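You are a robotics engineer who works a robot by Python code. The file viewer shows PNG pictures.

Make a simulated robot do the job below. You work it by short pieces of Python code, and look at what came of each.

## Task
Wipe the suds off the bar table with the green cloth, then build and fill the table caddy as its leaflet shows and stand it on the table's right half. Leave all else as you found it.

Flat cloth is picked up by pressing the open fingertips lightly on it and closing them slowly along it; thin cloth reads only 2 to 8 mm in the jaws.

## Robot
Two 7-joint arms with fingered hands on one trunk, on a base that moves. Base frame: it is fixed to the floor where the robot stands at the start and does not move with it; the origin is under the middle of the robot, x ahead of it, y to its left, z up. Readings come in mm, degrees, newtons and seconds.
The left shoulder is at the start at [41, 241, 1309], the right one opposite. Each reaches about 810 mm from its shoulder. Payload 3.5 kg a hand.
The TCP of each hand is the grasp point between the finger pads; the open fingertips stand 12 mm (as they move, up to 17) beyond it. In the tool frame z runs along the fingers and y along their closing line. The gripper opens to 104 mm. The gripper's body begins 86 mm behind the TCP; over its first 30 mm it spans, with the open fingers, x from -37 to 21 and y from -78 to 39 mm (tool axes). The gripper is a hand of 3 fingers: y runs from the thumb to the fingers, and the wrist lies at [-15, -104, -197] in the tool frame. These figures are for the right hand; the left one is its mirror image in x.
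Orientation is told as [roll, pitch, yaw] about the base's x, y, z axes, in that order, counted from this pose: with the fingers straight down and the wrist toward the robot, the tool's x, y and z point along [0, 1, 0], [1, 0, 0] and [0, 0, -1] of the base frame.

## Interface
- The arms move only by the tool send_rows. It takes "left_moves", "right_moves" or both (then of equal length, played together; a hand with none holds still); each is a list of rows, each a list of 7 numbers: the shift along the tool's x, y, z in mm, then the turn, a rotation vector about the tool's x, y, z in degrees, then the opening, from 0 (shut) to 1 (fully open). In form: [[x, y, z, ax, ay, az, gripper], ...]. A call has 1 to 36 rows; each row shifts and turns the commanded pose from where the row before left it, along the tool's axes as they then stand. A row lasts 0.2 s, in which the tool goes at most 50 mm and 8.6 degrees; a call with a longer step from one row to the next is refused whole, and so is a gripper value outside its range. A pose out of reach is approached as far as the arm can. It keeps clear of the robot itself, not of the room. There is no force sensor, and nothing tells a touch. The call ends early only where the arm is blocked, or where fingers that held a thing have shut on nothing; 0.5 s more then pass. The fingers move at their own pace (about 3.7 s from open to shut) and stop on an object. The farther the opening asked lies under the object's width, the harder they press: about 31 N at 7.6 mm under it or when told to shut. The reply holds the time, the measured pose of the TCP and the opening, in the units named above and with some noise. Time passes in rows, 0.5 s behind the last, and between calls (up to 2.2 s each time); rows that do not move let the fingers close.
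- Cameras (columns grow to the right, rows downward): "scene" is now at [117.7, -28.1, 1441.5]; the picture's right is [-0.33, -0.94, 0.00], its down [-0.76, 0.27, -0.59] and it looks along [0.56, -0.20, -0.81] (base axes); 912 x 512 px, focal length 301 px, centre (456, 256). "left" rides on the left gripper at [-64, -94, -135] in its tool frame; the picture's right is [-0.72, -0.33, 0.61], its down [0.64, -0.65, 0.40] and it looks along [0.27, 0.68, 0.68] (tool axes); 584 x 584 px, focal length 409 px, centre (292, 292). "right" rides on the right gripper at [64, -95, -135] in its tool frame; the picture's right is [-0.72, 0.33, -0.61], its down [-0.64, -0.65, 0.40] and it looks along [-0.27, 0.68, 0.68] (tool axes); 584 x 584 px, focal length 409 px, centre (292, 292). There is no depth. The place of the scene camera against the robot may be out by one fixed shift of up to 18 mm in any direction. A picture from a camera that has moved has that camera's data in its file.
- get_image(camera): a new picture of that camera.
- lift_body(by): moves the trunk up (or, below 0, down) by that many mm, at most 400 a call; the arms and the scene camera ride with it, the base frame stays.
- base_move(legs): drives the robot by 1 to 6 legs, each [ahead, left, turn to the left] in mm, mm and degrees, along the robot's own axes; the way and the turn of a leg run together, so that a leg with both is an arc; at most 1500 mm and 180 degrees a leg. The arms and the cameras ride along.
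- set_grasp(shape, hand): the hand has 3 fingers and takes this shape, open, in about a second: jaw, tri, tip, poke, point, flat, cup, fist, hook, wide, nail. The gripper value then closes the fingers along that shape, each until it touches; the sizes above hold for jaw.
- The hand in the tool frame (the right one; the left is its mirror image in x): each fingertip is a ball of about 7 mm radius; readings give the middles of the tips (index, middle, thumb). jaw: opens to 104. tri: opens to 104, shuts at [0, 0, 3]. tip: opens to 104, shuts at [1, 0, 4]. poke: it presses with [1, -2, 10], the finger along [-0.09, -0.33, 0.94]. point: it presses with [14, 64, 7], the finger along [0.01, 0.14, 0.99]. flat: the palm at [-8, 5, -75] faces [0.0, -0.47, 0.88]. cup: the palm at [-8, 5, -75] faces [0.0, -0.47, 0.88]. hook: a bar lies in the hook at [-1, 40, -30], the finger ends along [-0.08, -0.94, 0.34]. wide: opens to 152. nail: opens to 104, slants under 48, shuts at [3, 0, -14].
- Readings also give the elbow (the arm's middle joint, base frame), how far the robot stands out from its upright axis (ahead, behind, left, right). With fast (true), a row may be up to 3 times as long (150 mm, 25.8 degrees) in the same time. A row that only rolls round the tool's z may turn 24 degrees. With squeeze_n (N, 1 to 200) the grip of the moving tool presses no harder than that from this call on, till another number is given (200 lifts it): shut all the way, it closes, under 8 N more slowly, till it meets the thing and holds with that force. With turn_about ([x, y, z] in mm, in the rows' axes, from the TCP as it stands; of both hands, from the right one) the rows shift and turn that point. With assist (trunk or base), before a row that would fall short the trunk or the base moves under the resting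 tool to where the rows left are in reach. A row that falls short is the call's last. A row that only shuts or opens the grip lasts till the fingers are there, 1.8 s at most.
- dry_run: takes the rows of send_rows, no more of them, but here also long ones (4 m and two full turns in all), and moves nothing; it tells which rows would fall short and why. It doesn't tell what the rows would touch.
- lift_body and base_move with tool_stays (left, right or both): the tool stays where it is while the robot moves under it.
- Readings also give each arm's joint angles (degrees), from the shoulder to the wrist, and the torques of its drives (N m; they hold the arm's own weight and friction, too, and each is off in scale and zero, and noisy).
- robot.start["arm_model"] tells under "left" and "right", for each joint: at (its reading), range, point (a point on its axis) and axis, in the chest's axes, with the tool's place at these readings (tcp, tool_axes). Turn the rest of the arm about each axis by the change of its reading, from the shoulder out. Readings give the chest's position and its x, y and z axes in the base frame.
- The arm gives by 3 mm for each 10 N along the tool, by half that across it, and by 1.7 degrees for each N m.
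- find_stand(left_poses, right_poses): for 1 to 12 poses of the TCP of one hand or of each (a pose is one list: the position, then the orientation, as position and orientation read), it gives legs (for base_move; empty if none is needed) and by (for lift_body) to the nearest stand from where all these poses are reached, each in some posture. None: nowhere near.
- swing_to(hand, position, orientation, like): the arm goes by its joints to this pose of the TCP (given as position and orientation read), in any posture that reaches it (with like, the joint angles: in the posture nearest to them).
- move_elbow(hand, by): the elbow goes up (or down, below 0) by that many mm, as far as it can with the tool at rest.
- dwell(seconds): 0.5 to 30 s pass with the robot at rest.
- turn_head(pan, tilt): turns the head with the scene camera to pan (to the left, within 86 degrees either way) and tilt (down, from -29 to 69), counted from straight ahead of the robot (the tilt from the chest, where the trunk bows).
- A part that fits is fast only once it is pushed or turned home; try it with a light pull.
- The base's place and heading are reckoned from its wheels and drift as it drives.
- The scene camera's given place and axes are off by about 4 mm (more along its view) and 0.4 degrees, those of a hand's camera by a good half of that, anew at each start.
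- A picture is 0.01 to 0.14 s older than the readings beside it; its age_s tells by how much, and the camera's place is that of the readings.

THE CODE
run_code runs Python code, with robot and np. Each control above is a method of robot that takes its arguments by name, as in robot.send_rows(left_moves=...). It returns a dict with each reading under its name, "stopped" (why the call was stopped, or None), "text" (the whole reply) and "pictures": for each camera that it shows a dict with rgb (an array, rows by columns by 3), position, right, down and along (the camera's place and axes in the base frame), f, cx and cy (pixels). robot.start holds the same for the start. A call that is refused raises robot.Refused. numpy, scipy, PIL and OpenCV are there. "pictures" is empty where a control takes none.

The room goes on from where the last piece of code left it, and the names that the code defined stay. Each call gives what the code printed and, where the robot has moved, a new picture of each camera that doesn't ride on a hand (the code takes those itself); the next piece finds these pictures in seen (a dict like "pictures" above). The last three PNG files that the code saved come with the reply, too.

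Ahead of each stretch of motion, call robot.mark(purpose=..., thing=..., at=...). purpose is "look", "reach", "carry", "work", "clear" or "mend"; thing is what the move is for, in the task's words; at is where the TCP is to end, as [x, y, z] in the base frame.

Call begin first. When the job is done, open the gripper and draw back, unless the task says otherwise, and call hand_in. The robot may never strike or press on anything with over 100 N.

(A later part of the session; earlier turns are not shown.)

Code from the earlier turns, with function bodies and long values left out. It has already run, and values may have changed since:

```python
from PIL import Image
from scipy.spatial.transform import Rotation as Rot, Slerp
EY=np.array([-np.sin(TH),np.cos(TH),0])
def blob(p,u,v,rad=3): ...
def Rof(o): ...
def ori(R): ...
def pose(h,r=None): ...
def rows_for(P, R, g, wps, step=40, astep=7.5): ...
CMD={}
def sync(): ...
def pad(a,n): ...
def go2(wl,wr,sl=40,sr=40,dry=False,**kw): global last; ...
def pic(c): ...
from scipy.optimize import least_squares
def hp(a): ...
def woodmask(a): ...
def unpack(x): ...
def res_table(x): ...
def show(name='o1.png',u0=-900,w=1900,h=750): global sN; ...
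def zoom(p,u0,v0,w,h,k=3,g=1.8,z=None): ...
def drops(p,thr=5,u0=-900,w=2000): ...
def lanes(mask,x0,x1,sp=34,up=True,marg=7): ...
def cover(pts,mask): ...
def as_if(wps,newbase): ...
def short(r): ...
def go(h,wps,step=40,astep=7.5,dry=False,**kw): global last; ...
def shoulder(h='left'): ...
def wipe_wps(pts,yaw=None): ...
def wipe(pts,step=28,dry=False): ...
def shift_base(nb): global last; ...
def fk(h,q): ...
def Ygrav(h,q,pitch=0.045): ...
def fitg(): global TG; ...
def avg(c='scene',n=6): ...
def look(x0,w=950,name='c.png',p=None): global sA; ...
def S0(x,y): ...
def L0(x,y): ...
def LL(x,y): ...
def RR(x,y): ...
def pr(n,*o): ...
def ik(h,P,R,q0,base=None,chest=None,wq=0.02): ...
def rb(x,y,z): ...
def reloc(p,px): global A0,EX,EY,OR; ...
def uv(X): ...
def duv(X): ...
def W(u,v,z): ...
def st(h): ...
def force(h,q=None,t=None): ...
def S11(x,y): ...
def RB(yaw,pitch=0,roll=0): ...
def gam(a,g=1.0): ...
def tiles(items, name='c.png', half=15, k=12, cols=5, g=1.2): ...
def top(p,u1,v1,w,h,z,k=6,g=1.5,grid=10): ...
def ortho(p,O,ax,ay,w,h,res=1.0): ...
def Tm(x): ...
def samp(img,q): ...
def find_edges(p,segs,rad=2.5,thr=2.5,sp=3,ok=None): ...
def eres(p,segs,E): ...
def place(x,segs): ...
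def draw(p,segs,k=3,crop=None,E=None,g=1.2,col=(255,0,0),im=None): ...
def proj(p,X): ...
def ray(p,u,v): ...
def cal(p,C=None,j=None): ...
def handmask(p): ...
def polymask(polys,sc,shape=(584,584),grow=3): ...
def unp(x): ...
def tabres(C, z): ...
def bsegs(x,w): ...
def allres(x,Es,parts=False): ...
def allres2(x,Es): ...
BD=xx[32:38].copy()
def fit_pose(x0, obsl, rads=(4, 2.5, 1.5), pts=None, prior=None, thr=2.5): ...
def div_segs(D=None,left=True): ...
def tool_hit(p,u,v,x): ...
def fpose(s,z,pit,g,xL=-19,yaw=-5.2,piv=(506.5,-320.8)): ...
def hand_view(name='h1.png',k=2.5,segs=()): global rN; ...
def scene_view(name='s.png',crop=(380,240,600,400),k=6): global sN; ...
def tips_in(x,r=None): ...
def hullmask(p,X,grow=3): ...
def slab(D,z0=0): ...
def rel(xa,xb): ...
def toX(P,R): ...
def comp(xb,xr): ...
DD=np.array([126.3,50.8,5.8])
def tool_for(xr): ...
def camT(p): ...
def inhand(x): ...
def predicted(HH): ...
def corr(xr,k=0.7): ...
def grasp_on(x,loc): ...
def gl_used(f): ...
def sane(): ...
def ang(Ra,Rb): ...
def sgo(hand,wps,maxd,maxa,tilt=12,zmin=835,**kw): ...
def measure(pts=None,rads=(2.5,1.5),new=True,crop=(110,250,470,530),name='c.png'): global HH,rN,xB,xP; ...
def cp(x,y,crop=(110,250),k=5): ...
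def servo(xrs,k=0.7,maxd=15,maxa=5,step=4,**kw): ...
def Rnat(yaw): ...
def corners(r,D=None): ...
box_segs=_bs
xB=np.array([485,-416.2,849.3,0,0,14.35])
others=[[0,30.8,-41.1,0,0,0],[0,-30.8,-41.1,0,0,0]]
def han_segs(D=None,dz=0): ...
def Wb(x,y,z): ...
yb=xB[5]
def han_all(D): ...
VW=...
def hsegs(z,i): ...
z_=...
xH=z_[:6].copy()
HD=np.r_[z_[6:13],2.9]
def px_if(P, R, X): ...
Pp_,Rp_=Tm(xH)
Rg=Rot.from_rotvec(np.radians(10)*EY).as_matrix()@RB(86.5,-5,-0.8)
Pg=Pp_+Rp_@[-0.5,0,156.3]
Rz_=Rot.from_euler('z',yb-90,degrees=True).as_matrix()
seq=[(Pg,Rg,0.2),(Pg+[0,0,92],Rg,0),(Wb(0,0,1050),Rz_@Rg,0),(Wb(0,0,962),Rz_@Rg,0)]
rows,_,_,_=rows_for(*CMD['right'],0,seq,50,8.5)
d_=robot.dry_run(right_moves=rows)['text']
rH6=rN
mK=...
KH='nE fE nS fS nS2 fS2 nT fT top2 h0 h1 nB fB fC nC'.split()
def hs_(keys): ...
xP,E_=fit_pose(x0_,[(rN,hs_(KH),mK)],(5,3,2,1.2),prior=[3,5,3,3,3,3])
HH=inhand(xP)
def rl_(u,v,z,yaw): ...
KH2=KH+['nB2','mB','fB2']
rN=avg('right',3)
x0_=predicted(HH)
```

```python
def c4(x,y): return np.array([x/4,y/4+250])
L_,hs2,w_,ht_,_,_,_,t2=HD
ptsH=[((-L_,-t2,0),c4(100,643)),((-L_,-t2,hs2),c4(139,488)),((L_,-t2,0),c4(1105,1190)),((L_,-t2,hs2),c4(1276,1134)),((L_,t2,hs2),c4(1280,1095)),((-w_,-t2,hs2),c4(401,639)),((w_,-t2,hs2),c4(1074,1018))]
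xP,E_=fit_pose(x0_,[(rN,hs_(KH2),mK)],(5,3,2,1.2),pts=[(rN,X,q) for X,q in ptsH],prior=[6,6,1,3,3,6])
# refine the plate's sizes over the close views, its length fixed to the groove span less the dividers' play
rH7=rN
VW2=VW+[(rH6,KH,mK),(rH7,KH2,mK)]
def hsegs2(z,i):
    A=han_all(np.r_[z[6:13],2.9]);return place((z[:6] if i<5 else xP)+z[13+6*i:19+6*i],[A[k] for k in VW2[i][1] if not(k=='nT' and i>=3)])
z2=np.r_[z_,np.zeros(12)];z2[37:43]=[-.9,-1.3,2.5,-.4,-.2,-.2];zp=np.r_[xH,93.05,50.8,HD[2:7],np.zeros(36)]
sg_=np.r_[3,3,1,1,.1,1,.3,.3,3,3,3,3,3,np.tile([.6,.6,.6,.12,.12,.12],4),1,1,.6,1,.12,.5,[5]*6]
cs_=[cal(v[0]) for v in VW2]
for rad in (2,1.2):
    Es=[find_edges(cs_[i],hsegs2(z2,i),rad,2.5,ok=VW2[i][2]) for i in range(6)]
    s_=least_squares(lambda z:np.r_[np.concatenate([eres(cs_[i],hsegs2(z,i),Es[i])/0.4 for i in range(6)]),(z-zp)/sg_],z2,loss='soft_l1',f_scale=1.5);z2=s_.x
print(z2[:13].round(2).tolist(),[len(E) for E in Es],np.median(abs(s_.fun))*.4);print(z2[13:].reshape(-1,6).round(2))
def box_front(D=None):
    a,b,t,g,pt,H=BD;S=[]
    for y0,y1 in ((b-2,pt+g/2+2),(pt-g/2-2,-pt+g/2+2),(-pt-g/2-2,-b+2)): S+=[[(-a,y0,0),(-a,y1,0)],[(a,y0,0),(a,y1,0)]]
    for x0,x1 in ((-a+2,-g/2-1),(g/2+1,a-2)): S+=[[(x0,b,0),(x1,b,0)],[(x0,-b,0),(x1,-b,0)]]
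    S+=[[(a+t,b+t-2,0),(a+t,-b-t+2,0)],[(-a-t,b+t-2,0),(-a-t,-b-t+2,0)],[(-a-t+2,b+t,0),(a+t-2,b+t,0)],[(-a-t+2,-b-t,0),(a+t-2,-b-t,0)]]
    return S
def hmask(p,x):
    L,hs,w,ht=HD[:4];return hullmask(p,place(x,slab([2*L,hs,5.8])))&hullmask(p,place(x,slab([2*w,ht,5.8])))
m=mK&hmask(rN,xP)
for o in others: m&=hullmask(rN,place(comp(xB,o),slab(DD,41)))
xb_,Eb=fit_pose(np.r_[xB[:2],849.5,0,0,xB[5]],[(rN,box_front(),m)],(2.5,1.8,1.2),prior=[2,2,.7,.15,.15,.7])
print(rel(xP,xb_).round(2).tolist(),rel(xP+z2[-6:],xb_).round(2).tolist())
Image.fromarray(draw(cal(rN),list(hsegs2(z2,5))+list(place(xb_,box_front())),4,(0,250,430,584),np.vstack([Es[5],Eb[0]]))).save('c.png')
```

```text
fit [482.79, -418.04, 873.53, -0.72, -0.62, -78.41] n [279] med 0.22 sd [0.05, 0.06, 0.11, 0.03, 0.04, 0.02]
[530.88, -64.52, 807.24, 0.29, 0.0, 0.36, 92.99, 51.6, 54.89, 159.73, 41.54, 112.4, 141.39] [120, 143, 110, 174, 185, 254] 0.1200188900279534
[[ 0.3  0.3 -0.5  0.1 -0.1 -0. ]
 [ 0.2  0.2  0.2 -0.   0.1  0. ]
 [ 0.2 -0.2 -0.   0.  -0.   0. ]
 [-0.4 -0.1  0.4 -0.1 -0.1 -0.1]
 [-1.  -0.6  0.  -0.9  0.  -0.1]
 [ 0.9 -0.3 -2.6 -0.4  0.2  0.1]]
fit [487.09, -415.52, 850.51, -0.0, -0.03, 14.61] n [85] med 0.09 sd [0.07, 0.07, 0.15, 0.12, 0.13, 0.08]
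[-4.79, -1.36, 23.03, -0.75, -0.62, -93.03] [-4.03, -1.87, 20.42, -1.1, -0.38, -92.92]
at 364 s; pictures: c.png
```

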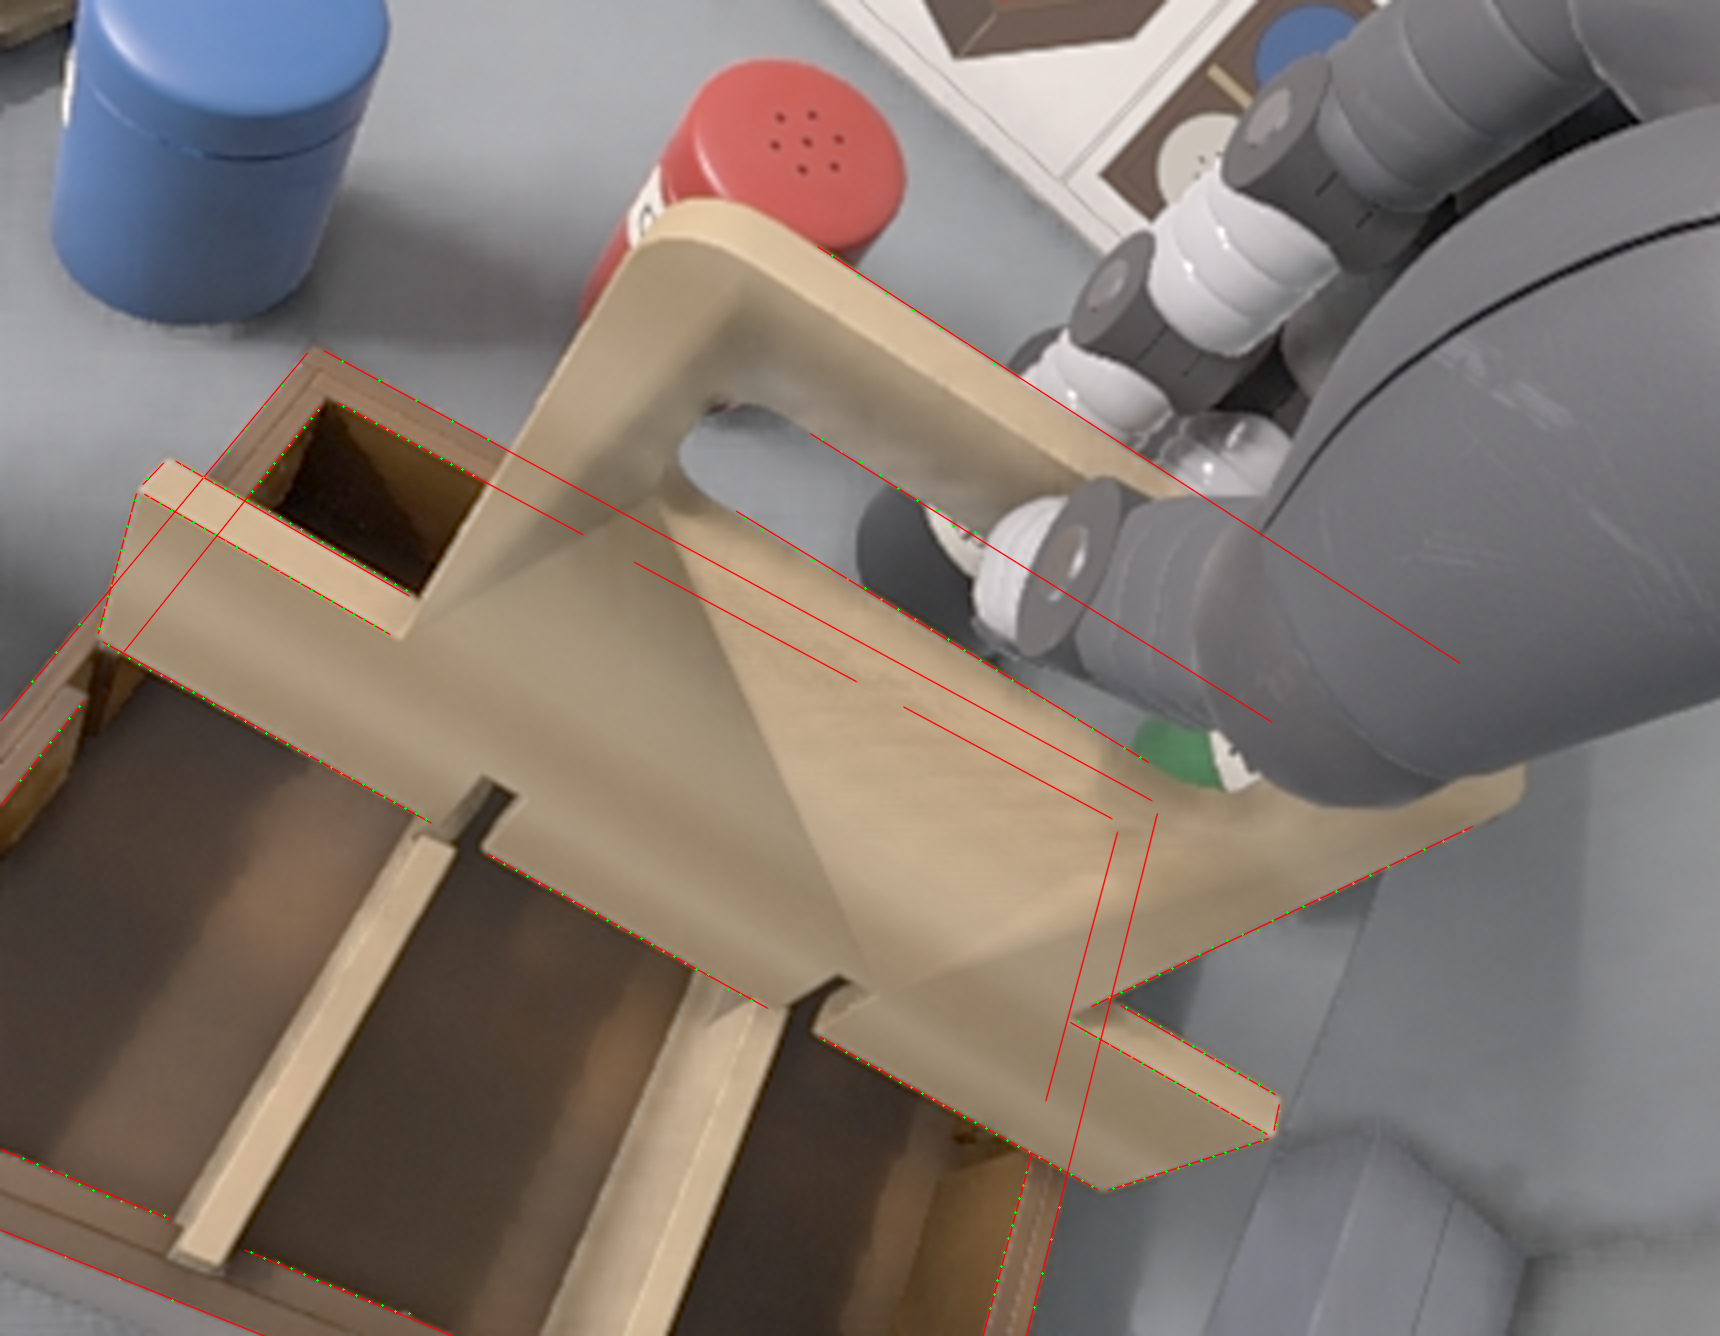

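```python
HD=np.r_[z2[6:13],2.9];xP=xP+z2[-6:];xB=xb_;HH=inhand(xP)
KH3=[k for k in KH2 if k!='nT']
def measureH(pts=None,rads=(4,2.5,1.2),new=True,name='c.png'):
    global xP,xB,HH,rN
    sane()
    if new: rN=avg('right',3)
    x0=predicted(HH);dz=-rel(x0,xB)[2];A=han_all(HD);L,hs,t=HD[0],HD[1],HD[7];keys=list(KH3)
    if dz>-10: A['nB2']=[(-62,-t,0),(-42,-t,0)];A['mB']=[(-16,-t,0),(22,-t,0)];A['fB2']=[(56,-t,0),(68,-t,0)]
    if dz>0: A['nE']=[(-L,-t,min(dz+3,hs-5)),(-L,-t,hs-1)];A['fE']=[(L,-t,min(dz+3,hs-5)),(L,-t,hs-1)];A['nB']=[(-L+7,-t,0),(-62,-t,0)];A['fB']=[(68,-t,0),(L-7,-t,0)]
    sg=[A[k] for k in keys]
    xp,Ep=fit_pose(x0,[(rN,sg,mK)],rads,prior=[5,5,2,3,3,3],pts=[(rN,X,q) for X,q in pts] if pts else None)
    m=mK&hmask(rN,xp)
    for o in others: m&=hullmask(rN,place(comp(xB,o),slab(DD,41)))
    xb,Eb=fit_pose(np.r_[xB[:2],849.8,0,0,xB[5]],[(rN,box_front(),m)],(2.5,1.8,1.2),prior=[2,2,.7,.15,.15,.7])
    Image.fromarray(draw(cal(rN),place(xp,sg),4,(0,250,430,584),np.vstack([Ep[0],Eb[0]]),1.4)).save(name)
    print('plate change',(xp-x0).round(1).tolist(),'box change',(xb-xB).round(1).tolist())
    assert len(Ep[0])>120 and len(Eb[0])>50,'few edges'
    xP,xB=xp,xb;HH=inhand(xP);r=rel(xP,xB);print('rel',r.round(2).tolist(),corners(r,[2*L,hs,5.8])[:2]);tips_in(xP)
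    return r
servo([[0,0,16,-0.5,0,-90,3],[0,0,13,-0.5,0,-90,2]],k=0,maxd=14,maxa=5,astep=1.5,tilt=15);r_=measureH()
```

```text
right t 365.5 uv [ 485.9 -415.3 1018.6] ori [ 8.5 -5.3 13.3] err [-1.5 -0.8 -0.2] [-0.4  0.  -0. ] gap 0.9 F [-2.5 -1.4  2.7] elbow [ 184.2 -681.5 1142.1] 
   q [-7.1, 49.9, -8.1, 137.3, 29.6, -67.7, 40.2] tau [3.52, 5.65, 3.89, 3.17, -0.32, 0.88, 0.08] tips [[6.3, 6.3, 4.0], [-10.6, 7.2, 4.2], [0.2, -8.9, 2.3]]
fit [487.79, -417.59, 862.93, -0.32, -0.47, -75.92] n [253] med 0.11 sd [0.05, 0.05, 0.12, 0.03, 0.06, 0.03]
fit [487.61, -415.7, 848.85, 0.07, -0.08, 14.42] n [78] med 0.12 sd [0.08, 0.07, 0.16, 0.14, 0.15, 0.08]
plate change [0.0, -0.4, 0.0, -0.0, -0.1, -0.1] box change [0.5, -0.2, -1.7, 0.1, -0.0, -0.2]
rel [-0.28, -1.85, 14.08, -0.4, -0.54, -90.34] [[0.27, 91.14, 13.2], [-0.83, -94.84, 14.96]]
   tips in plate frame [[-8.1, 4.5, 153.3], [8.6, 5.4, 150.6], [-2.1, -10.8, 152.6]]
at 365 s; pictures: scene, c.png
```

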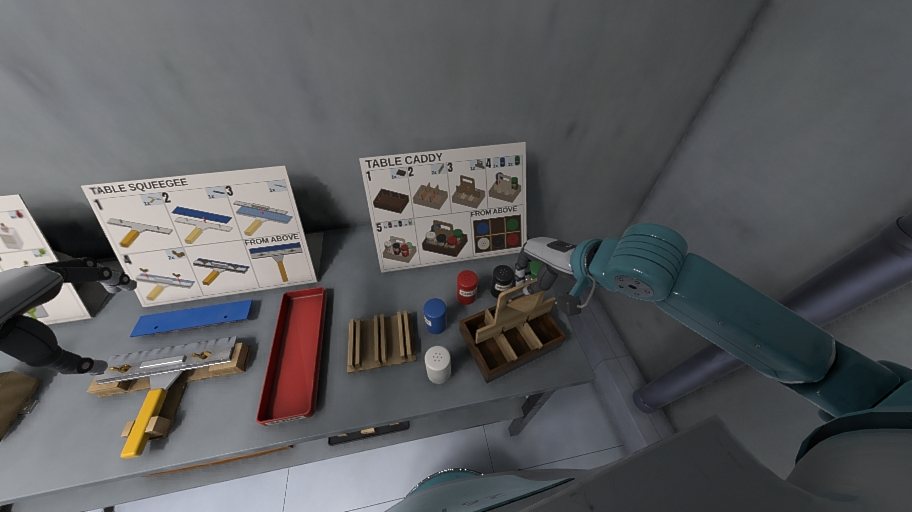

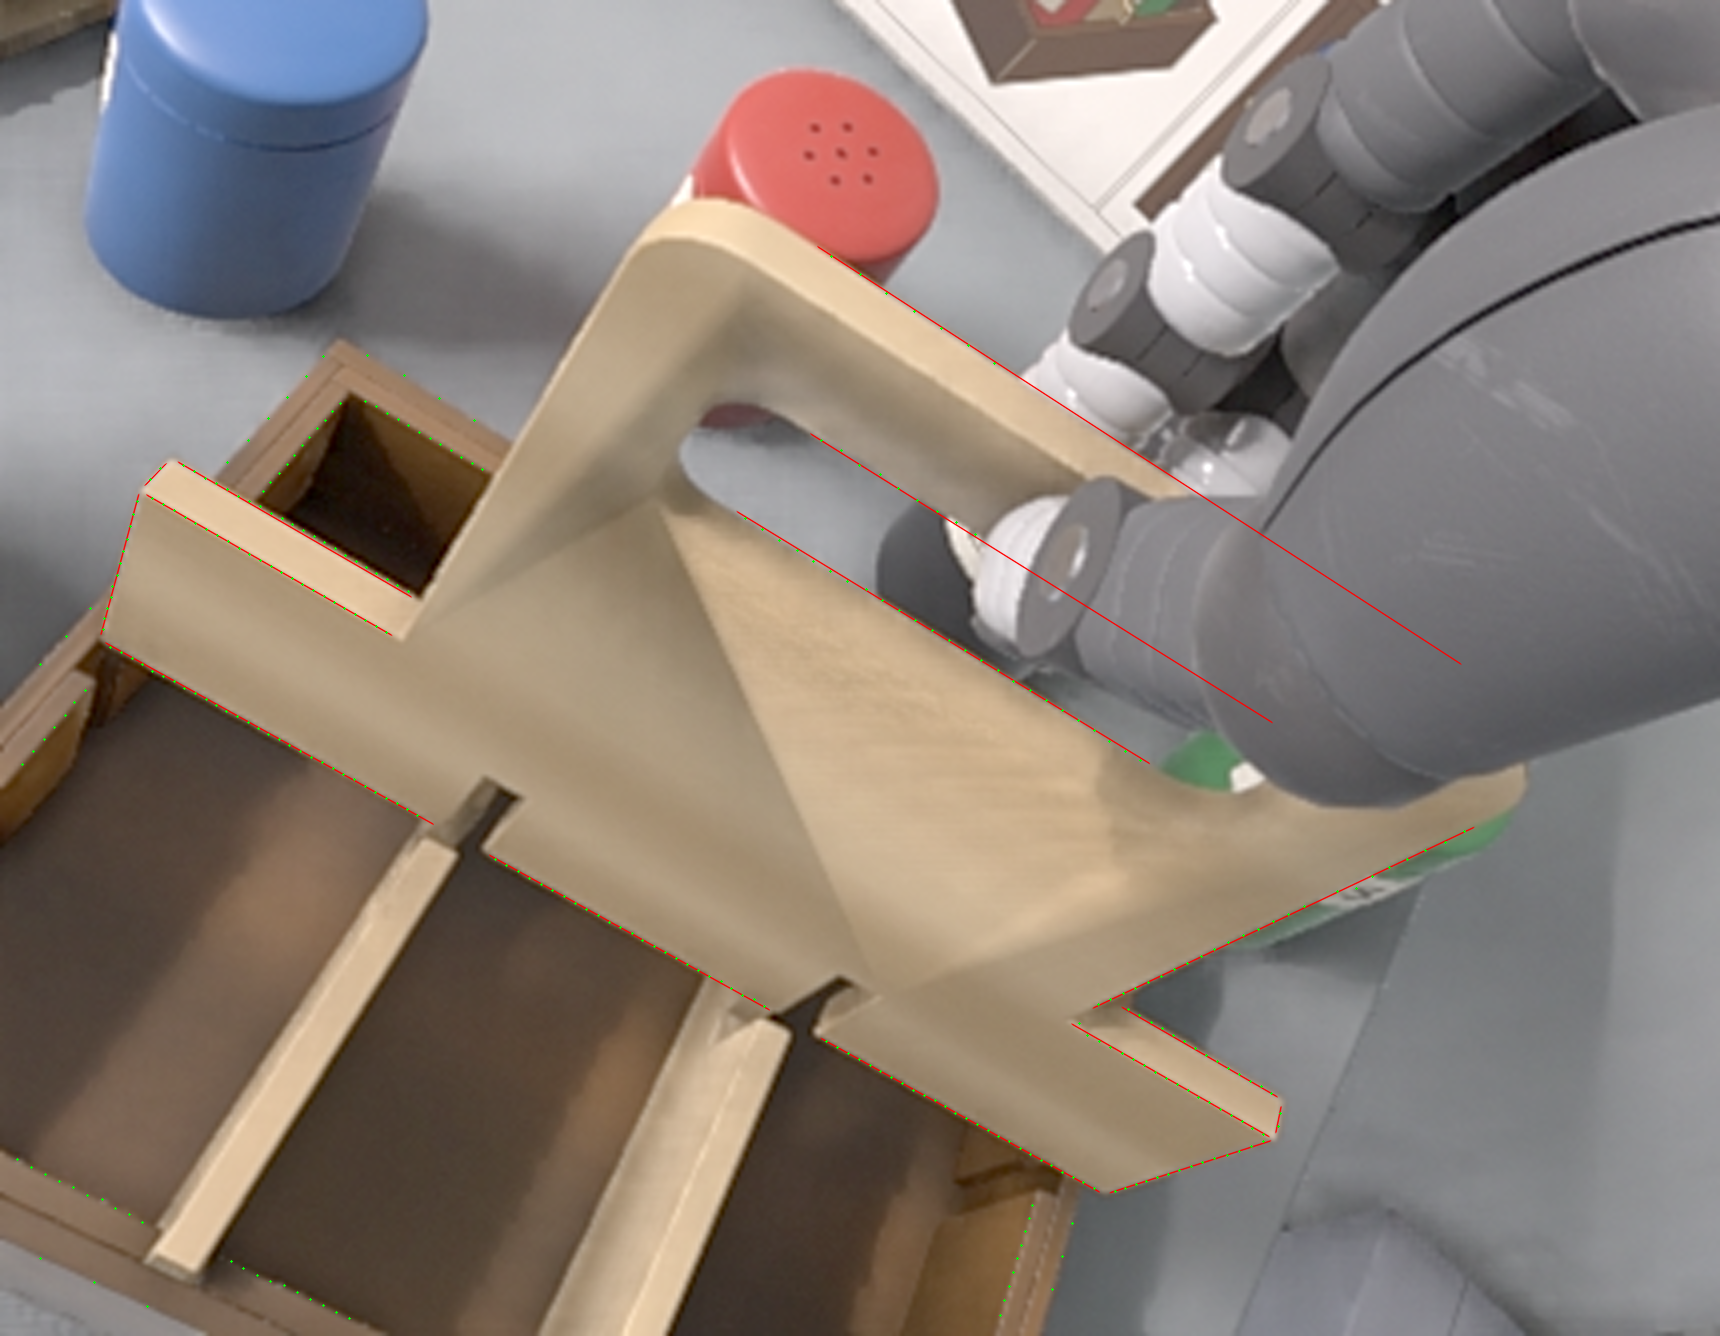

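```python
robot.mark(purpose='work',thing='handle plate',at=corr([0,0,-41,0,0,-90],0)[0].tolist())
servo([[0,-0.2,12,-0.4,-0.3,-90,1.5],[0,-0.2,5,-0.4,-0.3,-90,2]],k=0,maxd=14,maxa=2,astep=1.5,tilt=15);r_=measureH()
```

```text
right t 367.0 uv [ 485.4 -413.4 1009.3] ori [ 8.9 -5.5 13.8] err [-2.   0.1 -0.4] [-0.2 -0.1  0.2] gap 1.3 F [-1.3 -0.6  0.9] elbow [ 181.1 -679.6 1137.9] 
   q [-8.0, 49.3, -8.7, 135.8, 29.0, -65.4, 39.3] tau [3.64, 5.81, 4.33, 3.64, -0.29, 0.86, 0.14] tips [[6.3, 6.3, 4.0], [-10.6, 7.2, 4.2], [0.2, -8.9, 2.3]]
fit [489.61, -415.32, 855.71, 0.33, -0.51, -75.23] n [231] med 0.11 sd [0.05, 0.05, 0.13, 0.03, 0.06, 0.03]
fit [487.19, -415.33, 851.05, 0.05, -0.07, 14.36] n [80] med 0.12 sd [0.08, 0.07, 0.15, 0.13, 0.14, 0.08]
plate change [1.5, -0.8, 0.2, 0.5, -0.5, 0.2] box change [-0.4, 0.4, 2.2, -0.0, 0.0, -0.1]
rel [2.35, -0.59, 4.66, 0.26, -0.56, -89.59] [[1.69, 92.4, 3.75], [3.02, -93.57, 5.56]]
   tips in plate frame [[-8.3, 3.9, 151.3], [8.4, 4.8, 148.4], [-2.3, -11.4, 150.6]]
at 367 s; pictures: scene, c.png
```

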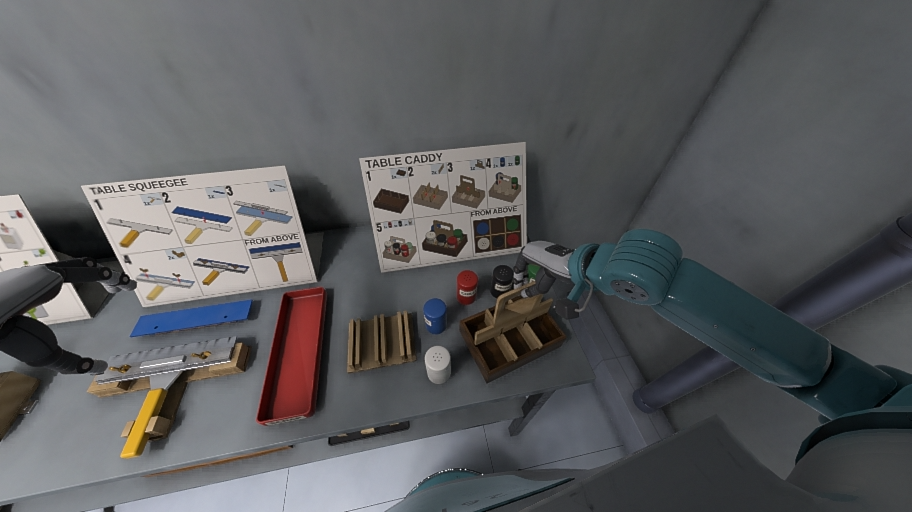

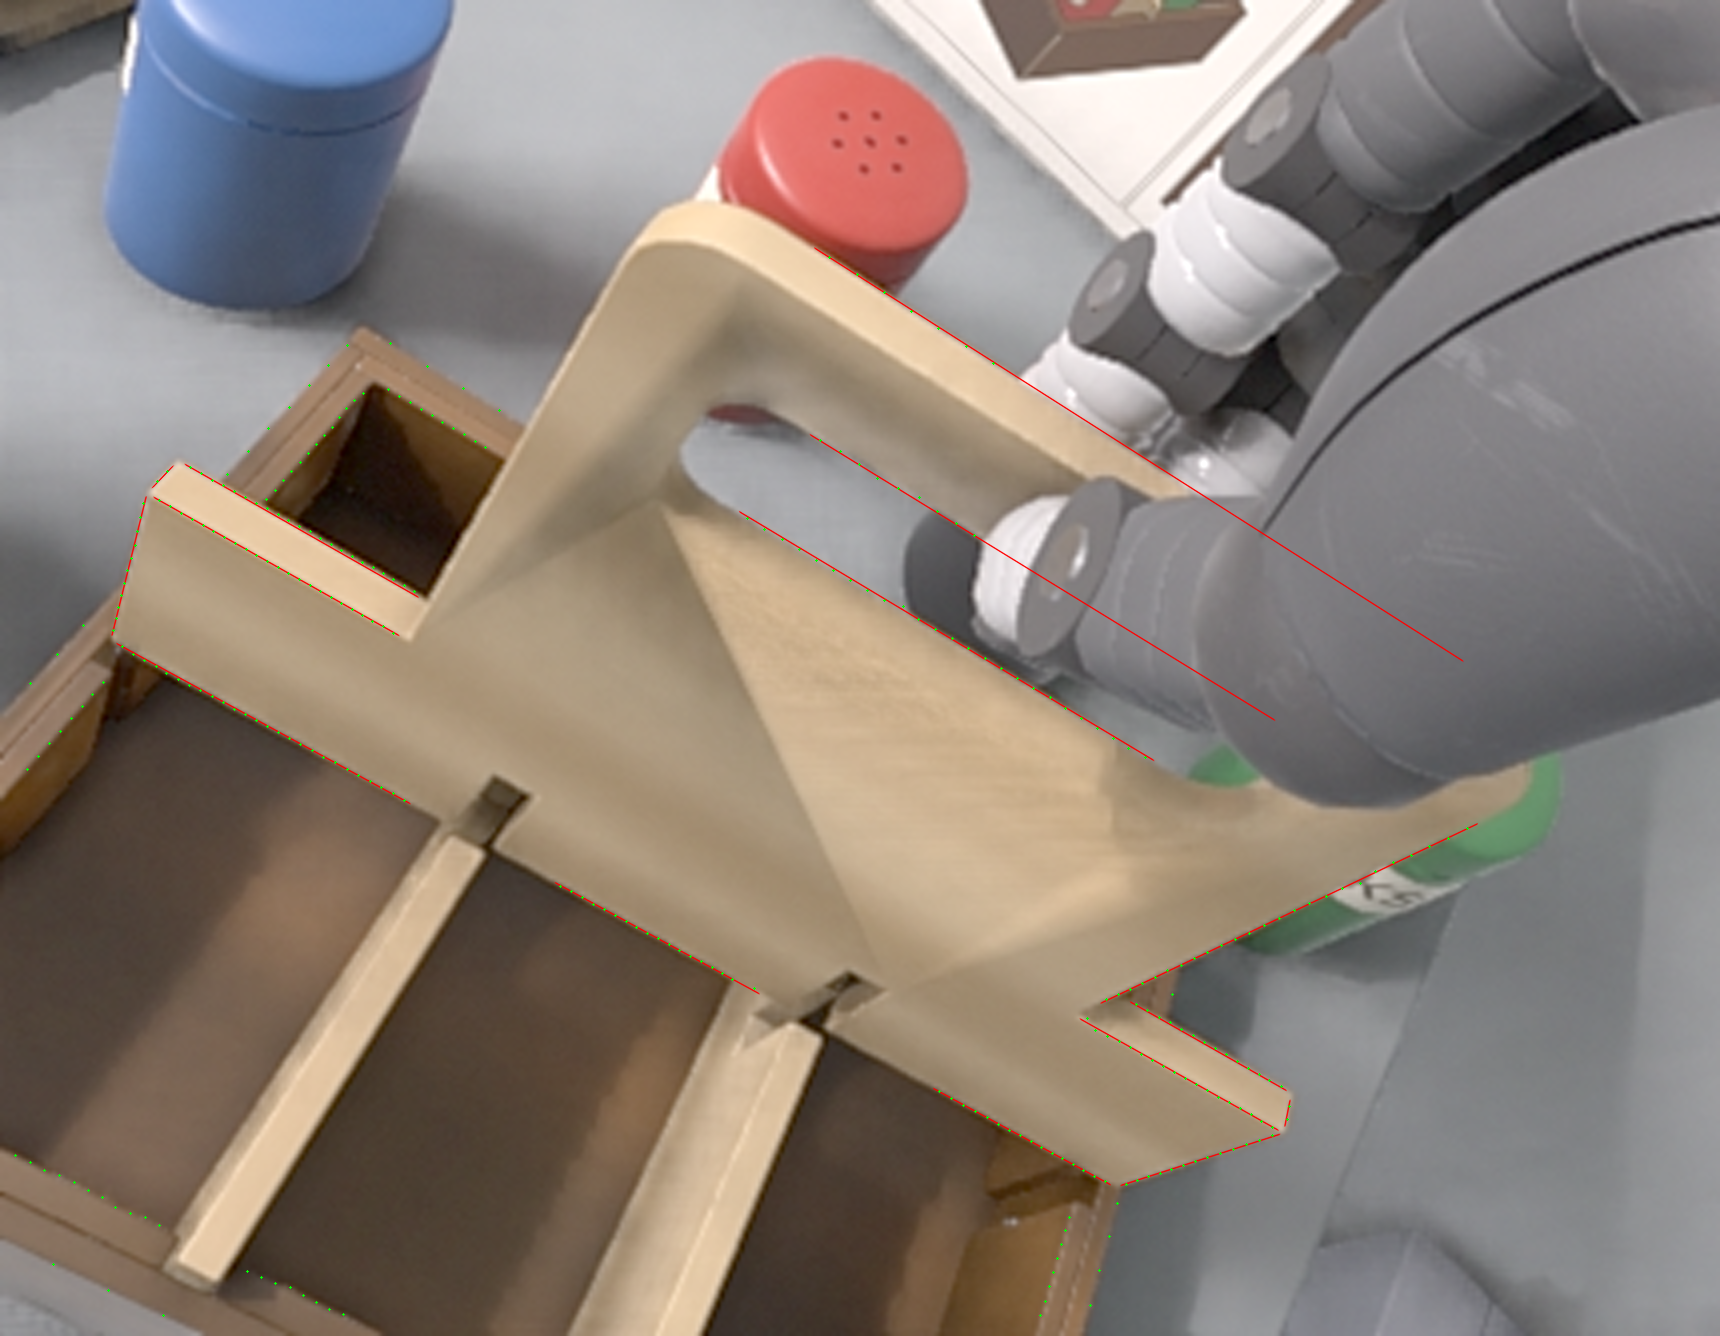

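```python
servo([[0,-0.1,2.6,0.2,-0.2,-90,1.5]],k=0,maxd=8,maxa=2,astep=1.5,tilt=15);r_=measureH()
```

```text
right t 367.8 uv [ 486.3 -414.6 1007.8] ori [ 9.2 -5.  13.2] err [ 0.9 -0.1  0.1] [-0.4  0.3  0. ] gap 1.3 F [-2.3 -1.1  2.3] elbow [ 180.6 -677.2 1140. ] 
   q [-8.3, 49.2, -8.6, 135.8, 28.9, -65.5, 39.7] tau [3.69, 5.63, 3.91, 3.34, -0.31, 0.86, 0.09] tips [[6.3, 6.3, 4.0], [-10.6, 7.2, 4.2], [0.2, -8.9, 2.3]]
fit [486.36, -415.3, 853.45, -0.04, -0.24, -75.77] n [231] med 0.11 sd [0.05, 0.06, 0.13, 0.03, 0.06, 0.03]
fit [486.43, -414.97, 850.55, 0.06, -0.06, 14.4] n [91] med 0.12 sd [0.07, 0.07, 0.14, 0.13, 0.13, 0.07]
plate change [0.4, -0.1, -0.1, 0.1, -0.1, -0.0] box change [-0.8, 0.4, -0.5, 0.0, 0.0, 0.0]
rel [-0.14, -0.29, 2.89, -0.09, -0.3, -90.16] [[0.12, 92.7, 2.4], [-0.41, -93.29, 3.38]]
   tips in plate frame [[-6.8, 6.7, 152.0], [9.9, 7.5, 149.1], [-0.8, -8.6, 151.3]]
at 368 s; pictures: scene, c.png
```

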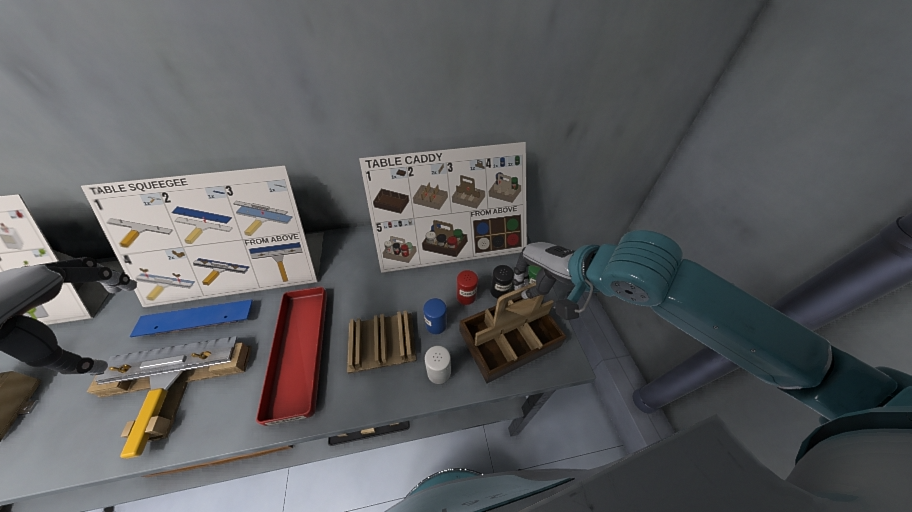

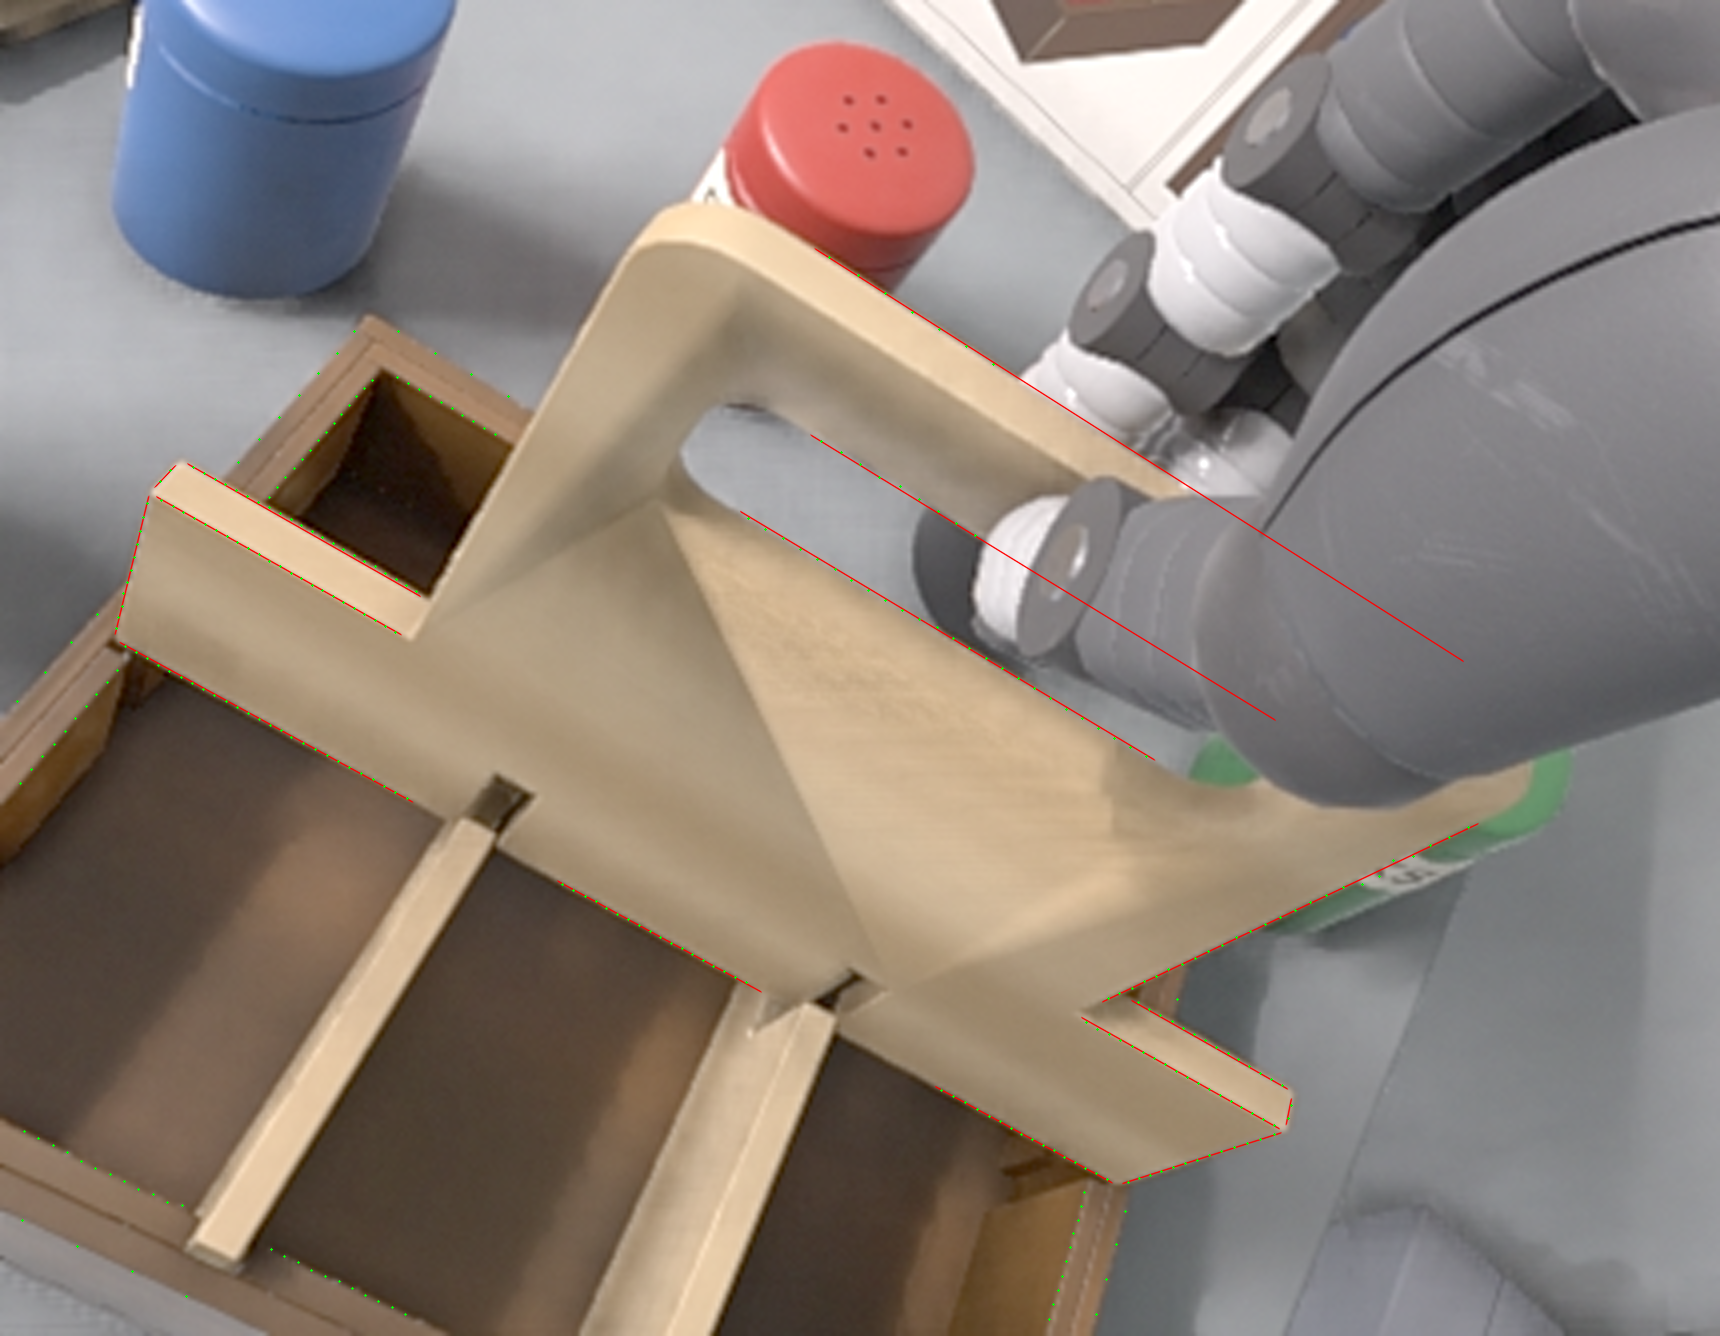

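```python
servo([[-0.1,-0.1,-4,-0.09,-0.3,-90.1,2.4]],k=0,maxd=8,maxa=2,astep=1.5,tilt=15);r_=measureH()
```

```text
right t 368.9 uv [ 485.  -415.3 1001.1] ori [ 9.2 -5.  13.2] err [-0.4 -1.   0.3] [-0.4  0.3 -0.1] gap 1.3 F [-0.5 -0.   0.6] elbow [ 178.4 -677.1 1137. ] 
   q [-9.0, 48.8, -8.9, 135.2, 28.1, -64.6, 39.4] tau [3.48, 6.7, 3.86, 3.57, -0.22, 0.74, 0.13] tips [[6.3, 6.3, 4.0], [-10.6, 7.2, 4.2], [0.2, -8.9, 2.3]]
fit [486.26, -415.28, 845.67, 0.36, -0.45, -75.46] n [223] med 0.12 sd [0.05, 0.06, 0.13, 0.03, 0.06, 0.03]
fit [485.98, -414.62, 848.7, 0.11, -0.08, 14.48] n [97] med 0.12 sd [0.07, 0.07, 0.14, 0.14, 0.14, 0.07]
plate change [0.9, -0.2, 0.0, 0.3, -0.2, 0.2] box change [-0.5, 0.4, -1.8, 0.0, -0.0, 0.1]
rel [0.11, -0.71, -3.04, 0.28, -0.56, -89.93] [[-0.0, 92.28, -3.95], [0.21, -93.7, -2.13]]
   tips in plate frame [[-5.8, 6.4, 153.1], [10.8, 7.1, 150.1], [0.1, -8.9, 152.5]]
at 369 s; pictures: scene, c.png
```

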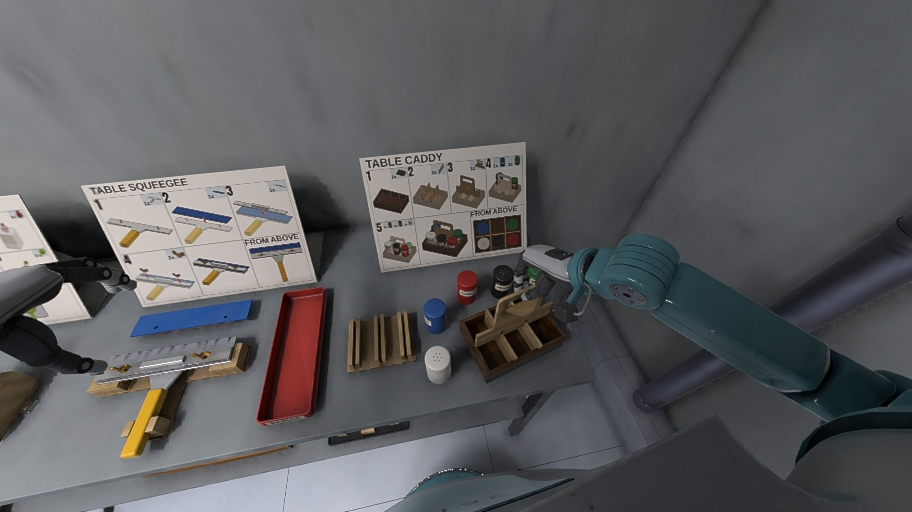

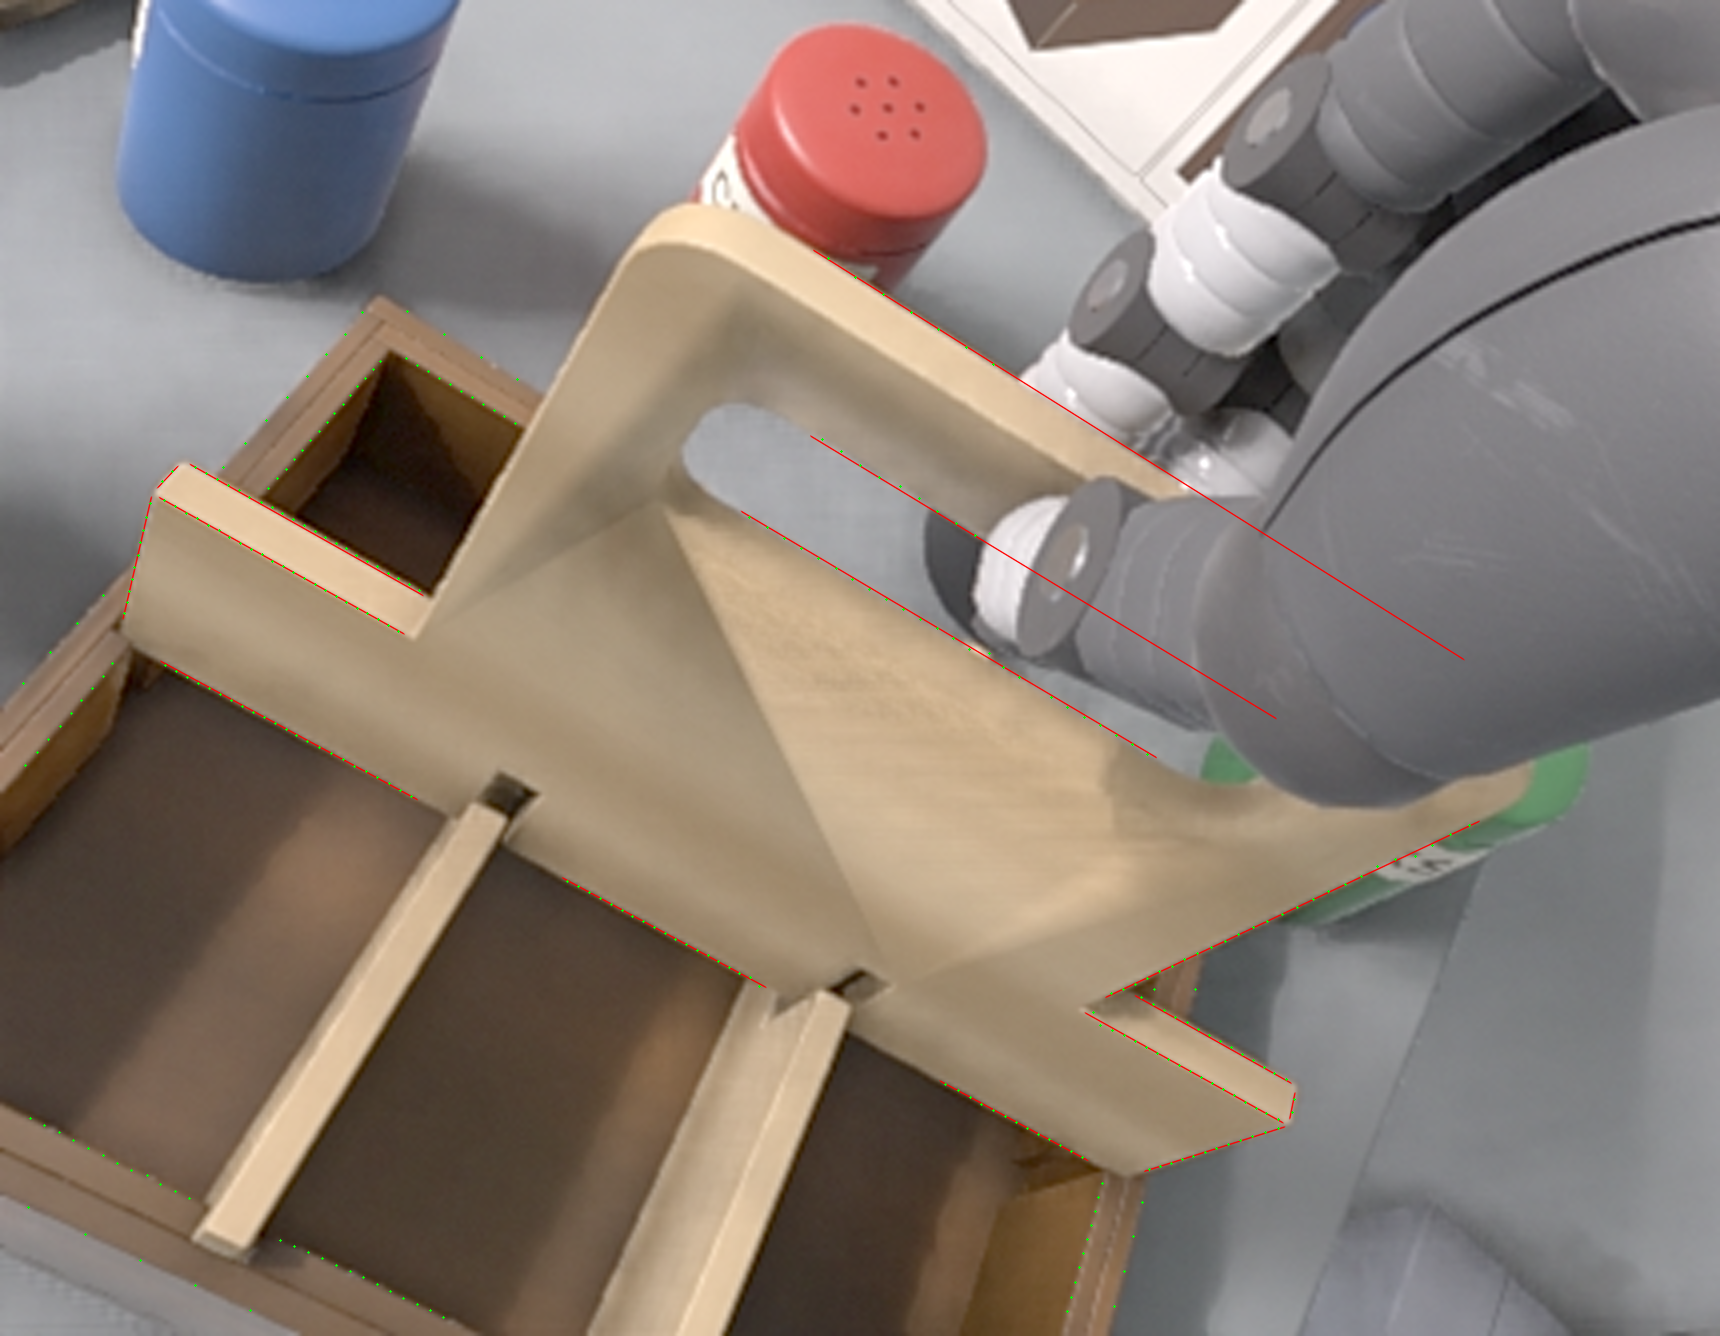

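```python
servo([[0.1,-0.3,-13,0.1,-0.2,-90,5],[0.1,-0.3,-20,0.1,-0.2,-90,2.4]],k=0,maxd=22,maxa=2,astep=1.5,tilt=15);r_=measureH()
if r_[2]<-18.3 and force('right')[2]<5:
    servo([[0.1,-0.3,-36,0.1,-0.2,-90,5.5],[0.1,-0.3,-43,0.1,-0.2,-90,2.4]],k=0,maxd=28,maxa=2,astep=1.5,tilt=15);r_=measureH(name='c2.png')
```

```text
right t 370.2 uv [ 485.3 -413.   983.3] ori [ 9.7 -5.2 13.4] err [-0.7  1.7 -0.5] [-0.1 -0.   0.3] gap 1.2 F [-1.3 -0.7  1. ] elbow [ 168.9 -672.9 1129.6] 
   q [-10.2, 47.4, -10.1, 132.7, 26.3, -61.2, 38.4] tau [3.31, 6.41, 4.24, 3.5, -0.15, 0.92, 0.06] tips [[6.3, 6.3, 4.0], [-10.6, 7.2, 4.2], [0.2, -8.9, 2.3]]
fit [488.37, -415.01, 828.21, 0.26, -0.59, -75.18] n [215] med 0.13 sd [0.06, 0.07, 0.14, 0.03, 0.07, 0.03]
fit [487.96, -415.5, 849.01, 0.19, -0.07, 14.52] n [107] med 0.12 sd [0.07, 0.08, 0.13, 0.14, 0.14, 0.06]
plate change [-0.3, -1.9, 0.2, -0.3, -0.6, 0.3] box change [2.0, -0.9, 0.3, 0.1, 0.0, 0.0]
rel [0.49, 0.3, -20.8, 0.19, -0.78, -89.7] [[0.01, 93.29, -22.07], [0.98, -92.68, -19.53]]
   tips in plate frame [[-7.9, 4.9, 152.9], [8.7, 5.7, 149.7], [-2.0, -10.4, 152.1]]
right t 371.7 uv [ 484.1 -414.5  962.8] ori [10.3 -5.1 13.2] err [-2.4  2.2  1.2] [-0.1 -0.1  0.4] gap 1.2 F [1.1 1.1 1.9] elbow [ 162.5 -669.  1129.4] 
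   q [-11.7, 46.4, -10.7, 129.3, 25.5, -56.9, 37.1] tau [2.39, 6.35, 3.17, 3.32, -0.1, 0.23, 0.05] tips [[6.3, 6.3, 4.0], [-10.6, 7.2, 4.2], [0.2, -8.9, 2.3]]
fit [488.14, -414.51, 808.46, 0.37, -0.04, -75.47] n [198] med 0.17 sd [0.08, 0.1, 0.19, 0.03, 0.09, 0.04]
fit [487.76, -414.29, 849.39, 0.17, -0.1, 14.48] n [128] med 0.14 sd [0.06, 0.08, 0.12, 0.13, 0.14, 0.06]
plate change [0.4, -0.0, 0.4, 0.2, -0.1, -0.2] box change [-0.2, 1.2, 0.4, -0.0, -0.0, -0.0]
rel [0.24, -0.43, -40.93, 0.27, -0.2, -89.95] [[0.17, 92.56, -41.27], [0.31, -93.42, -40.6]]
   tips in plate frame [[-7.7, 3.7, 152.1], [8.9, 4.5, 148.9], [-1.7, -11.6, 151.4]]
at 372 s; pictures: scene, c.png, c2.png
```

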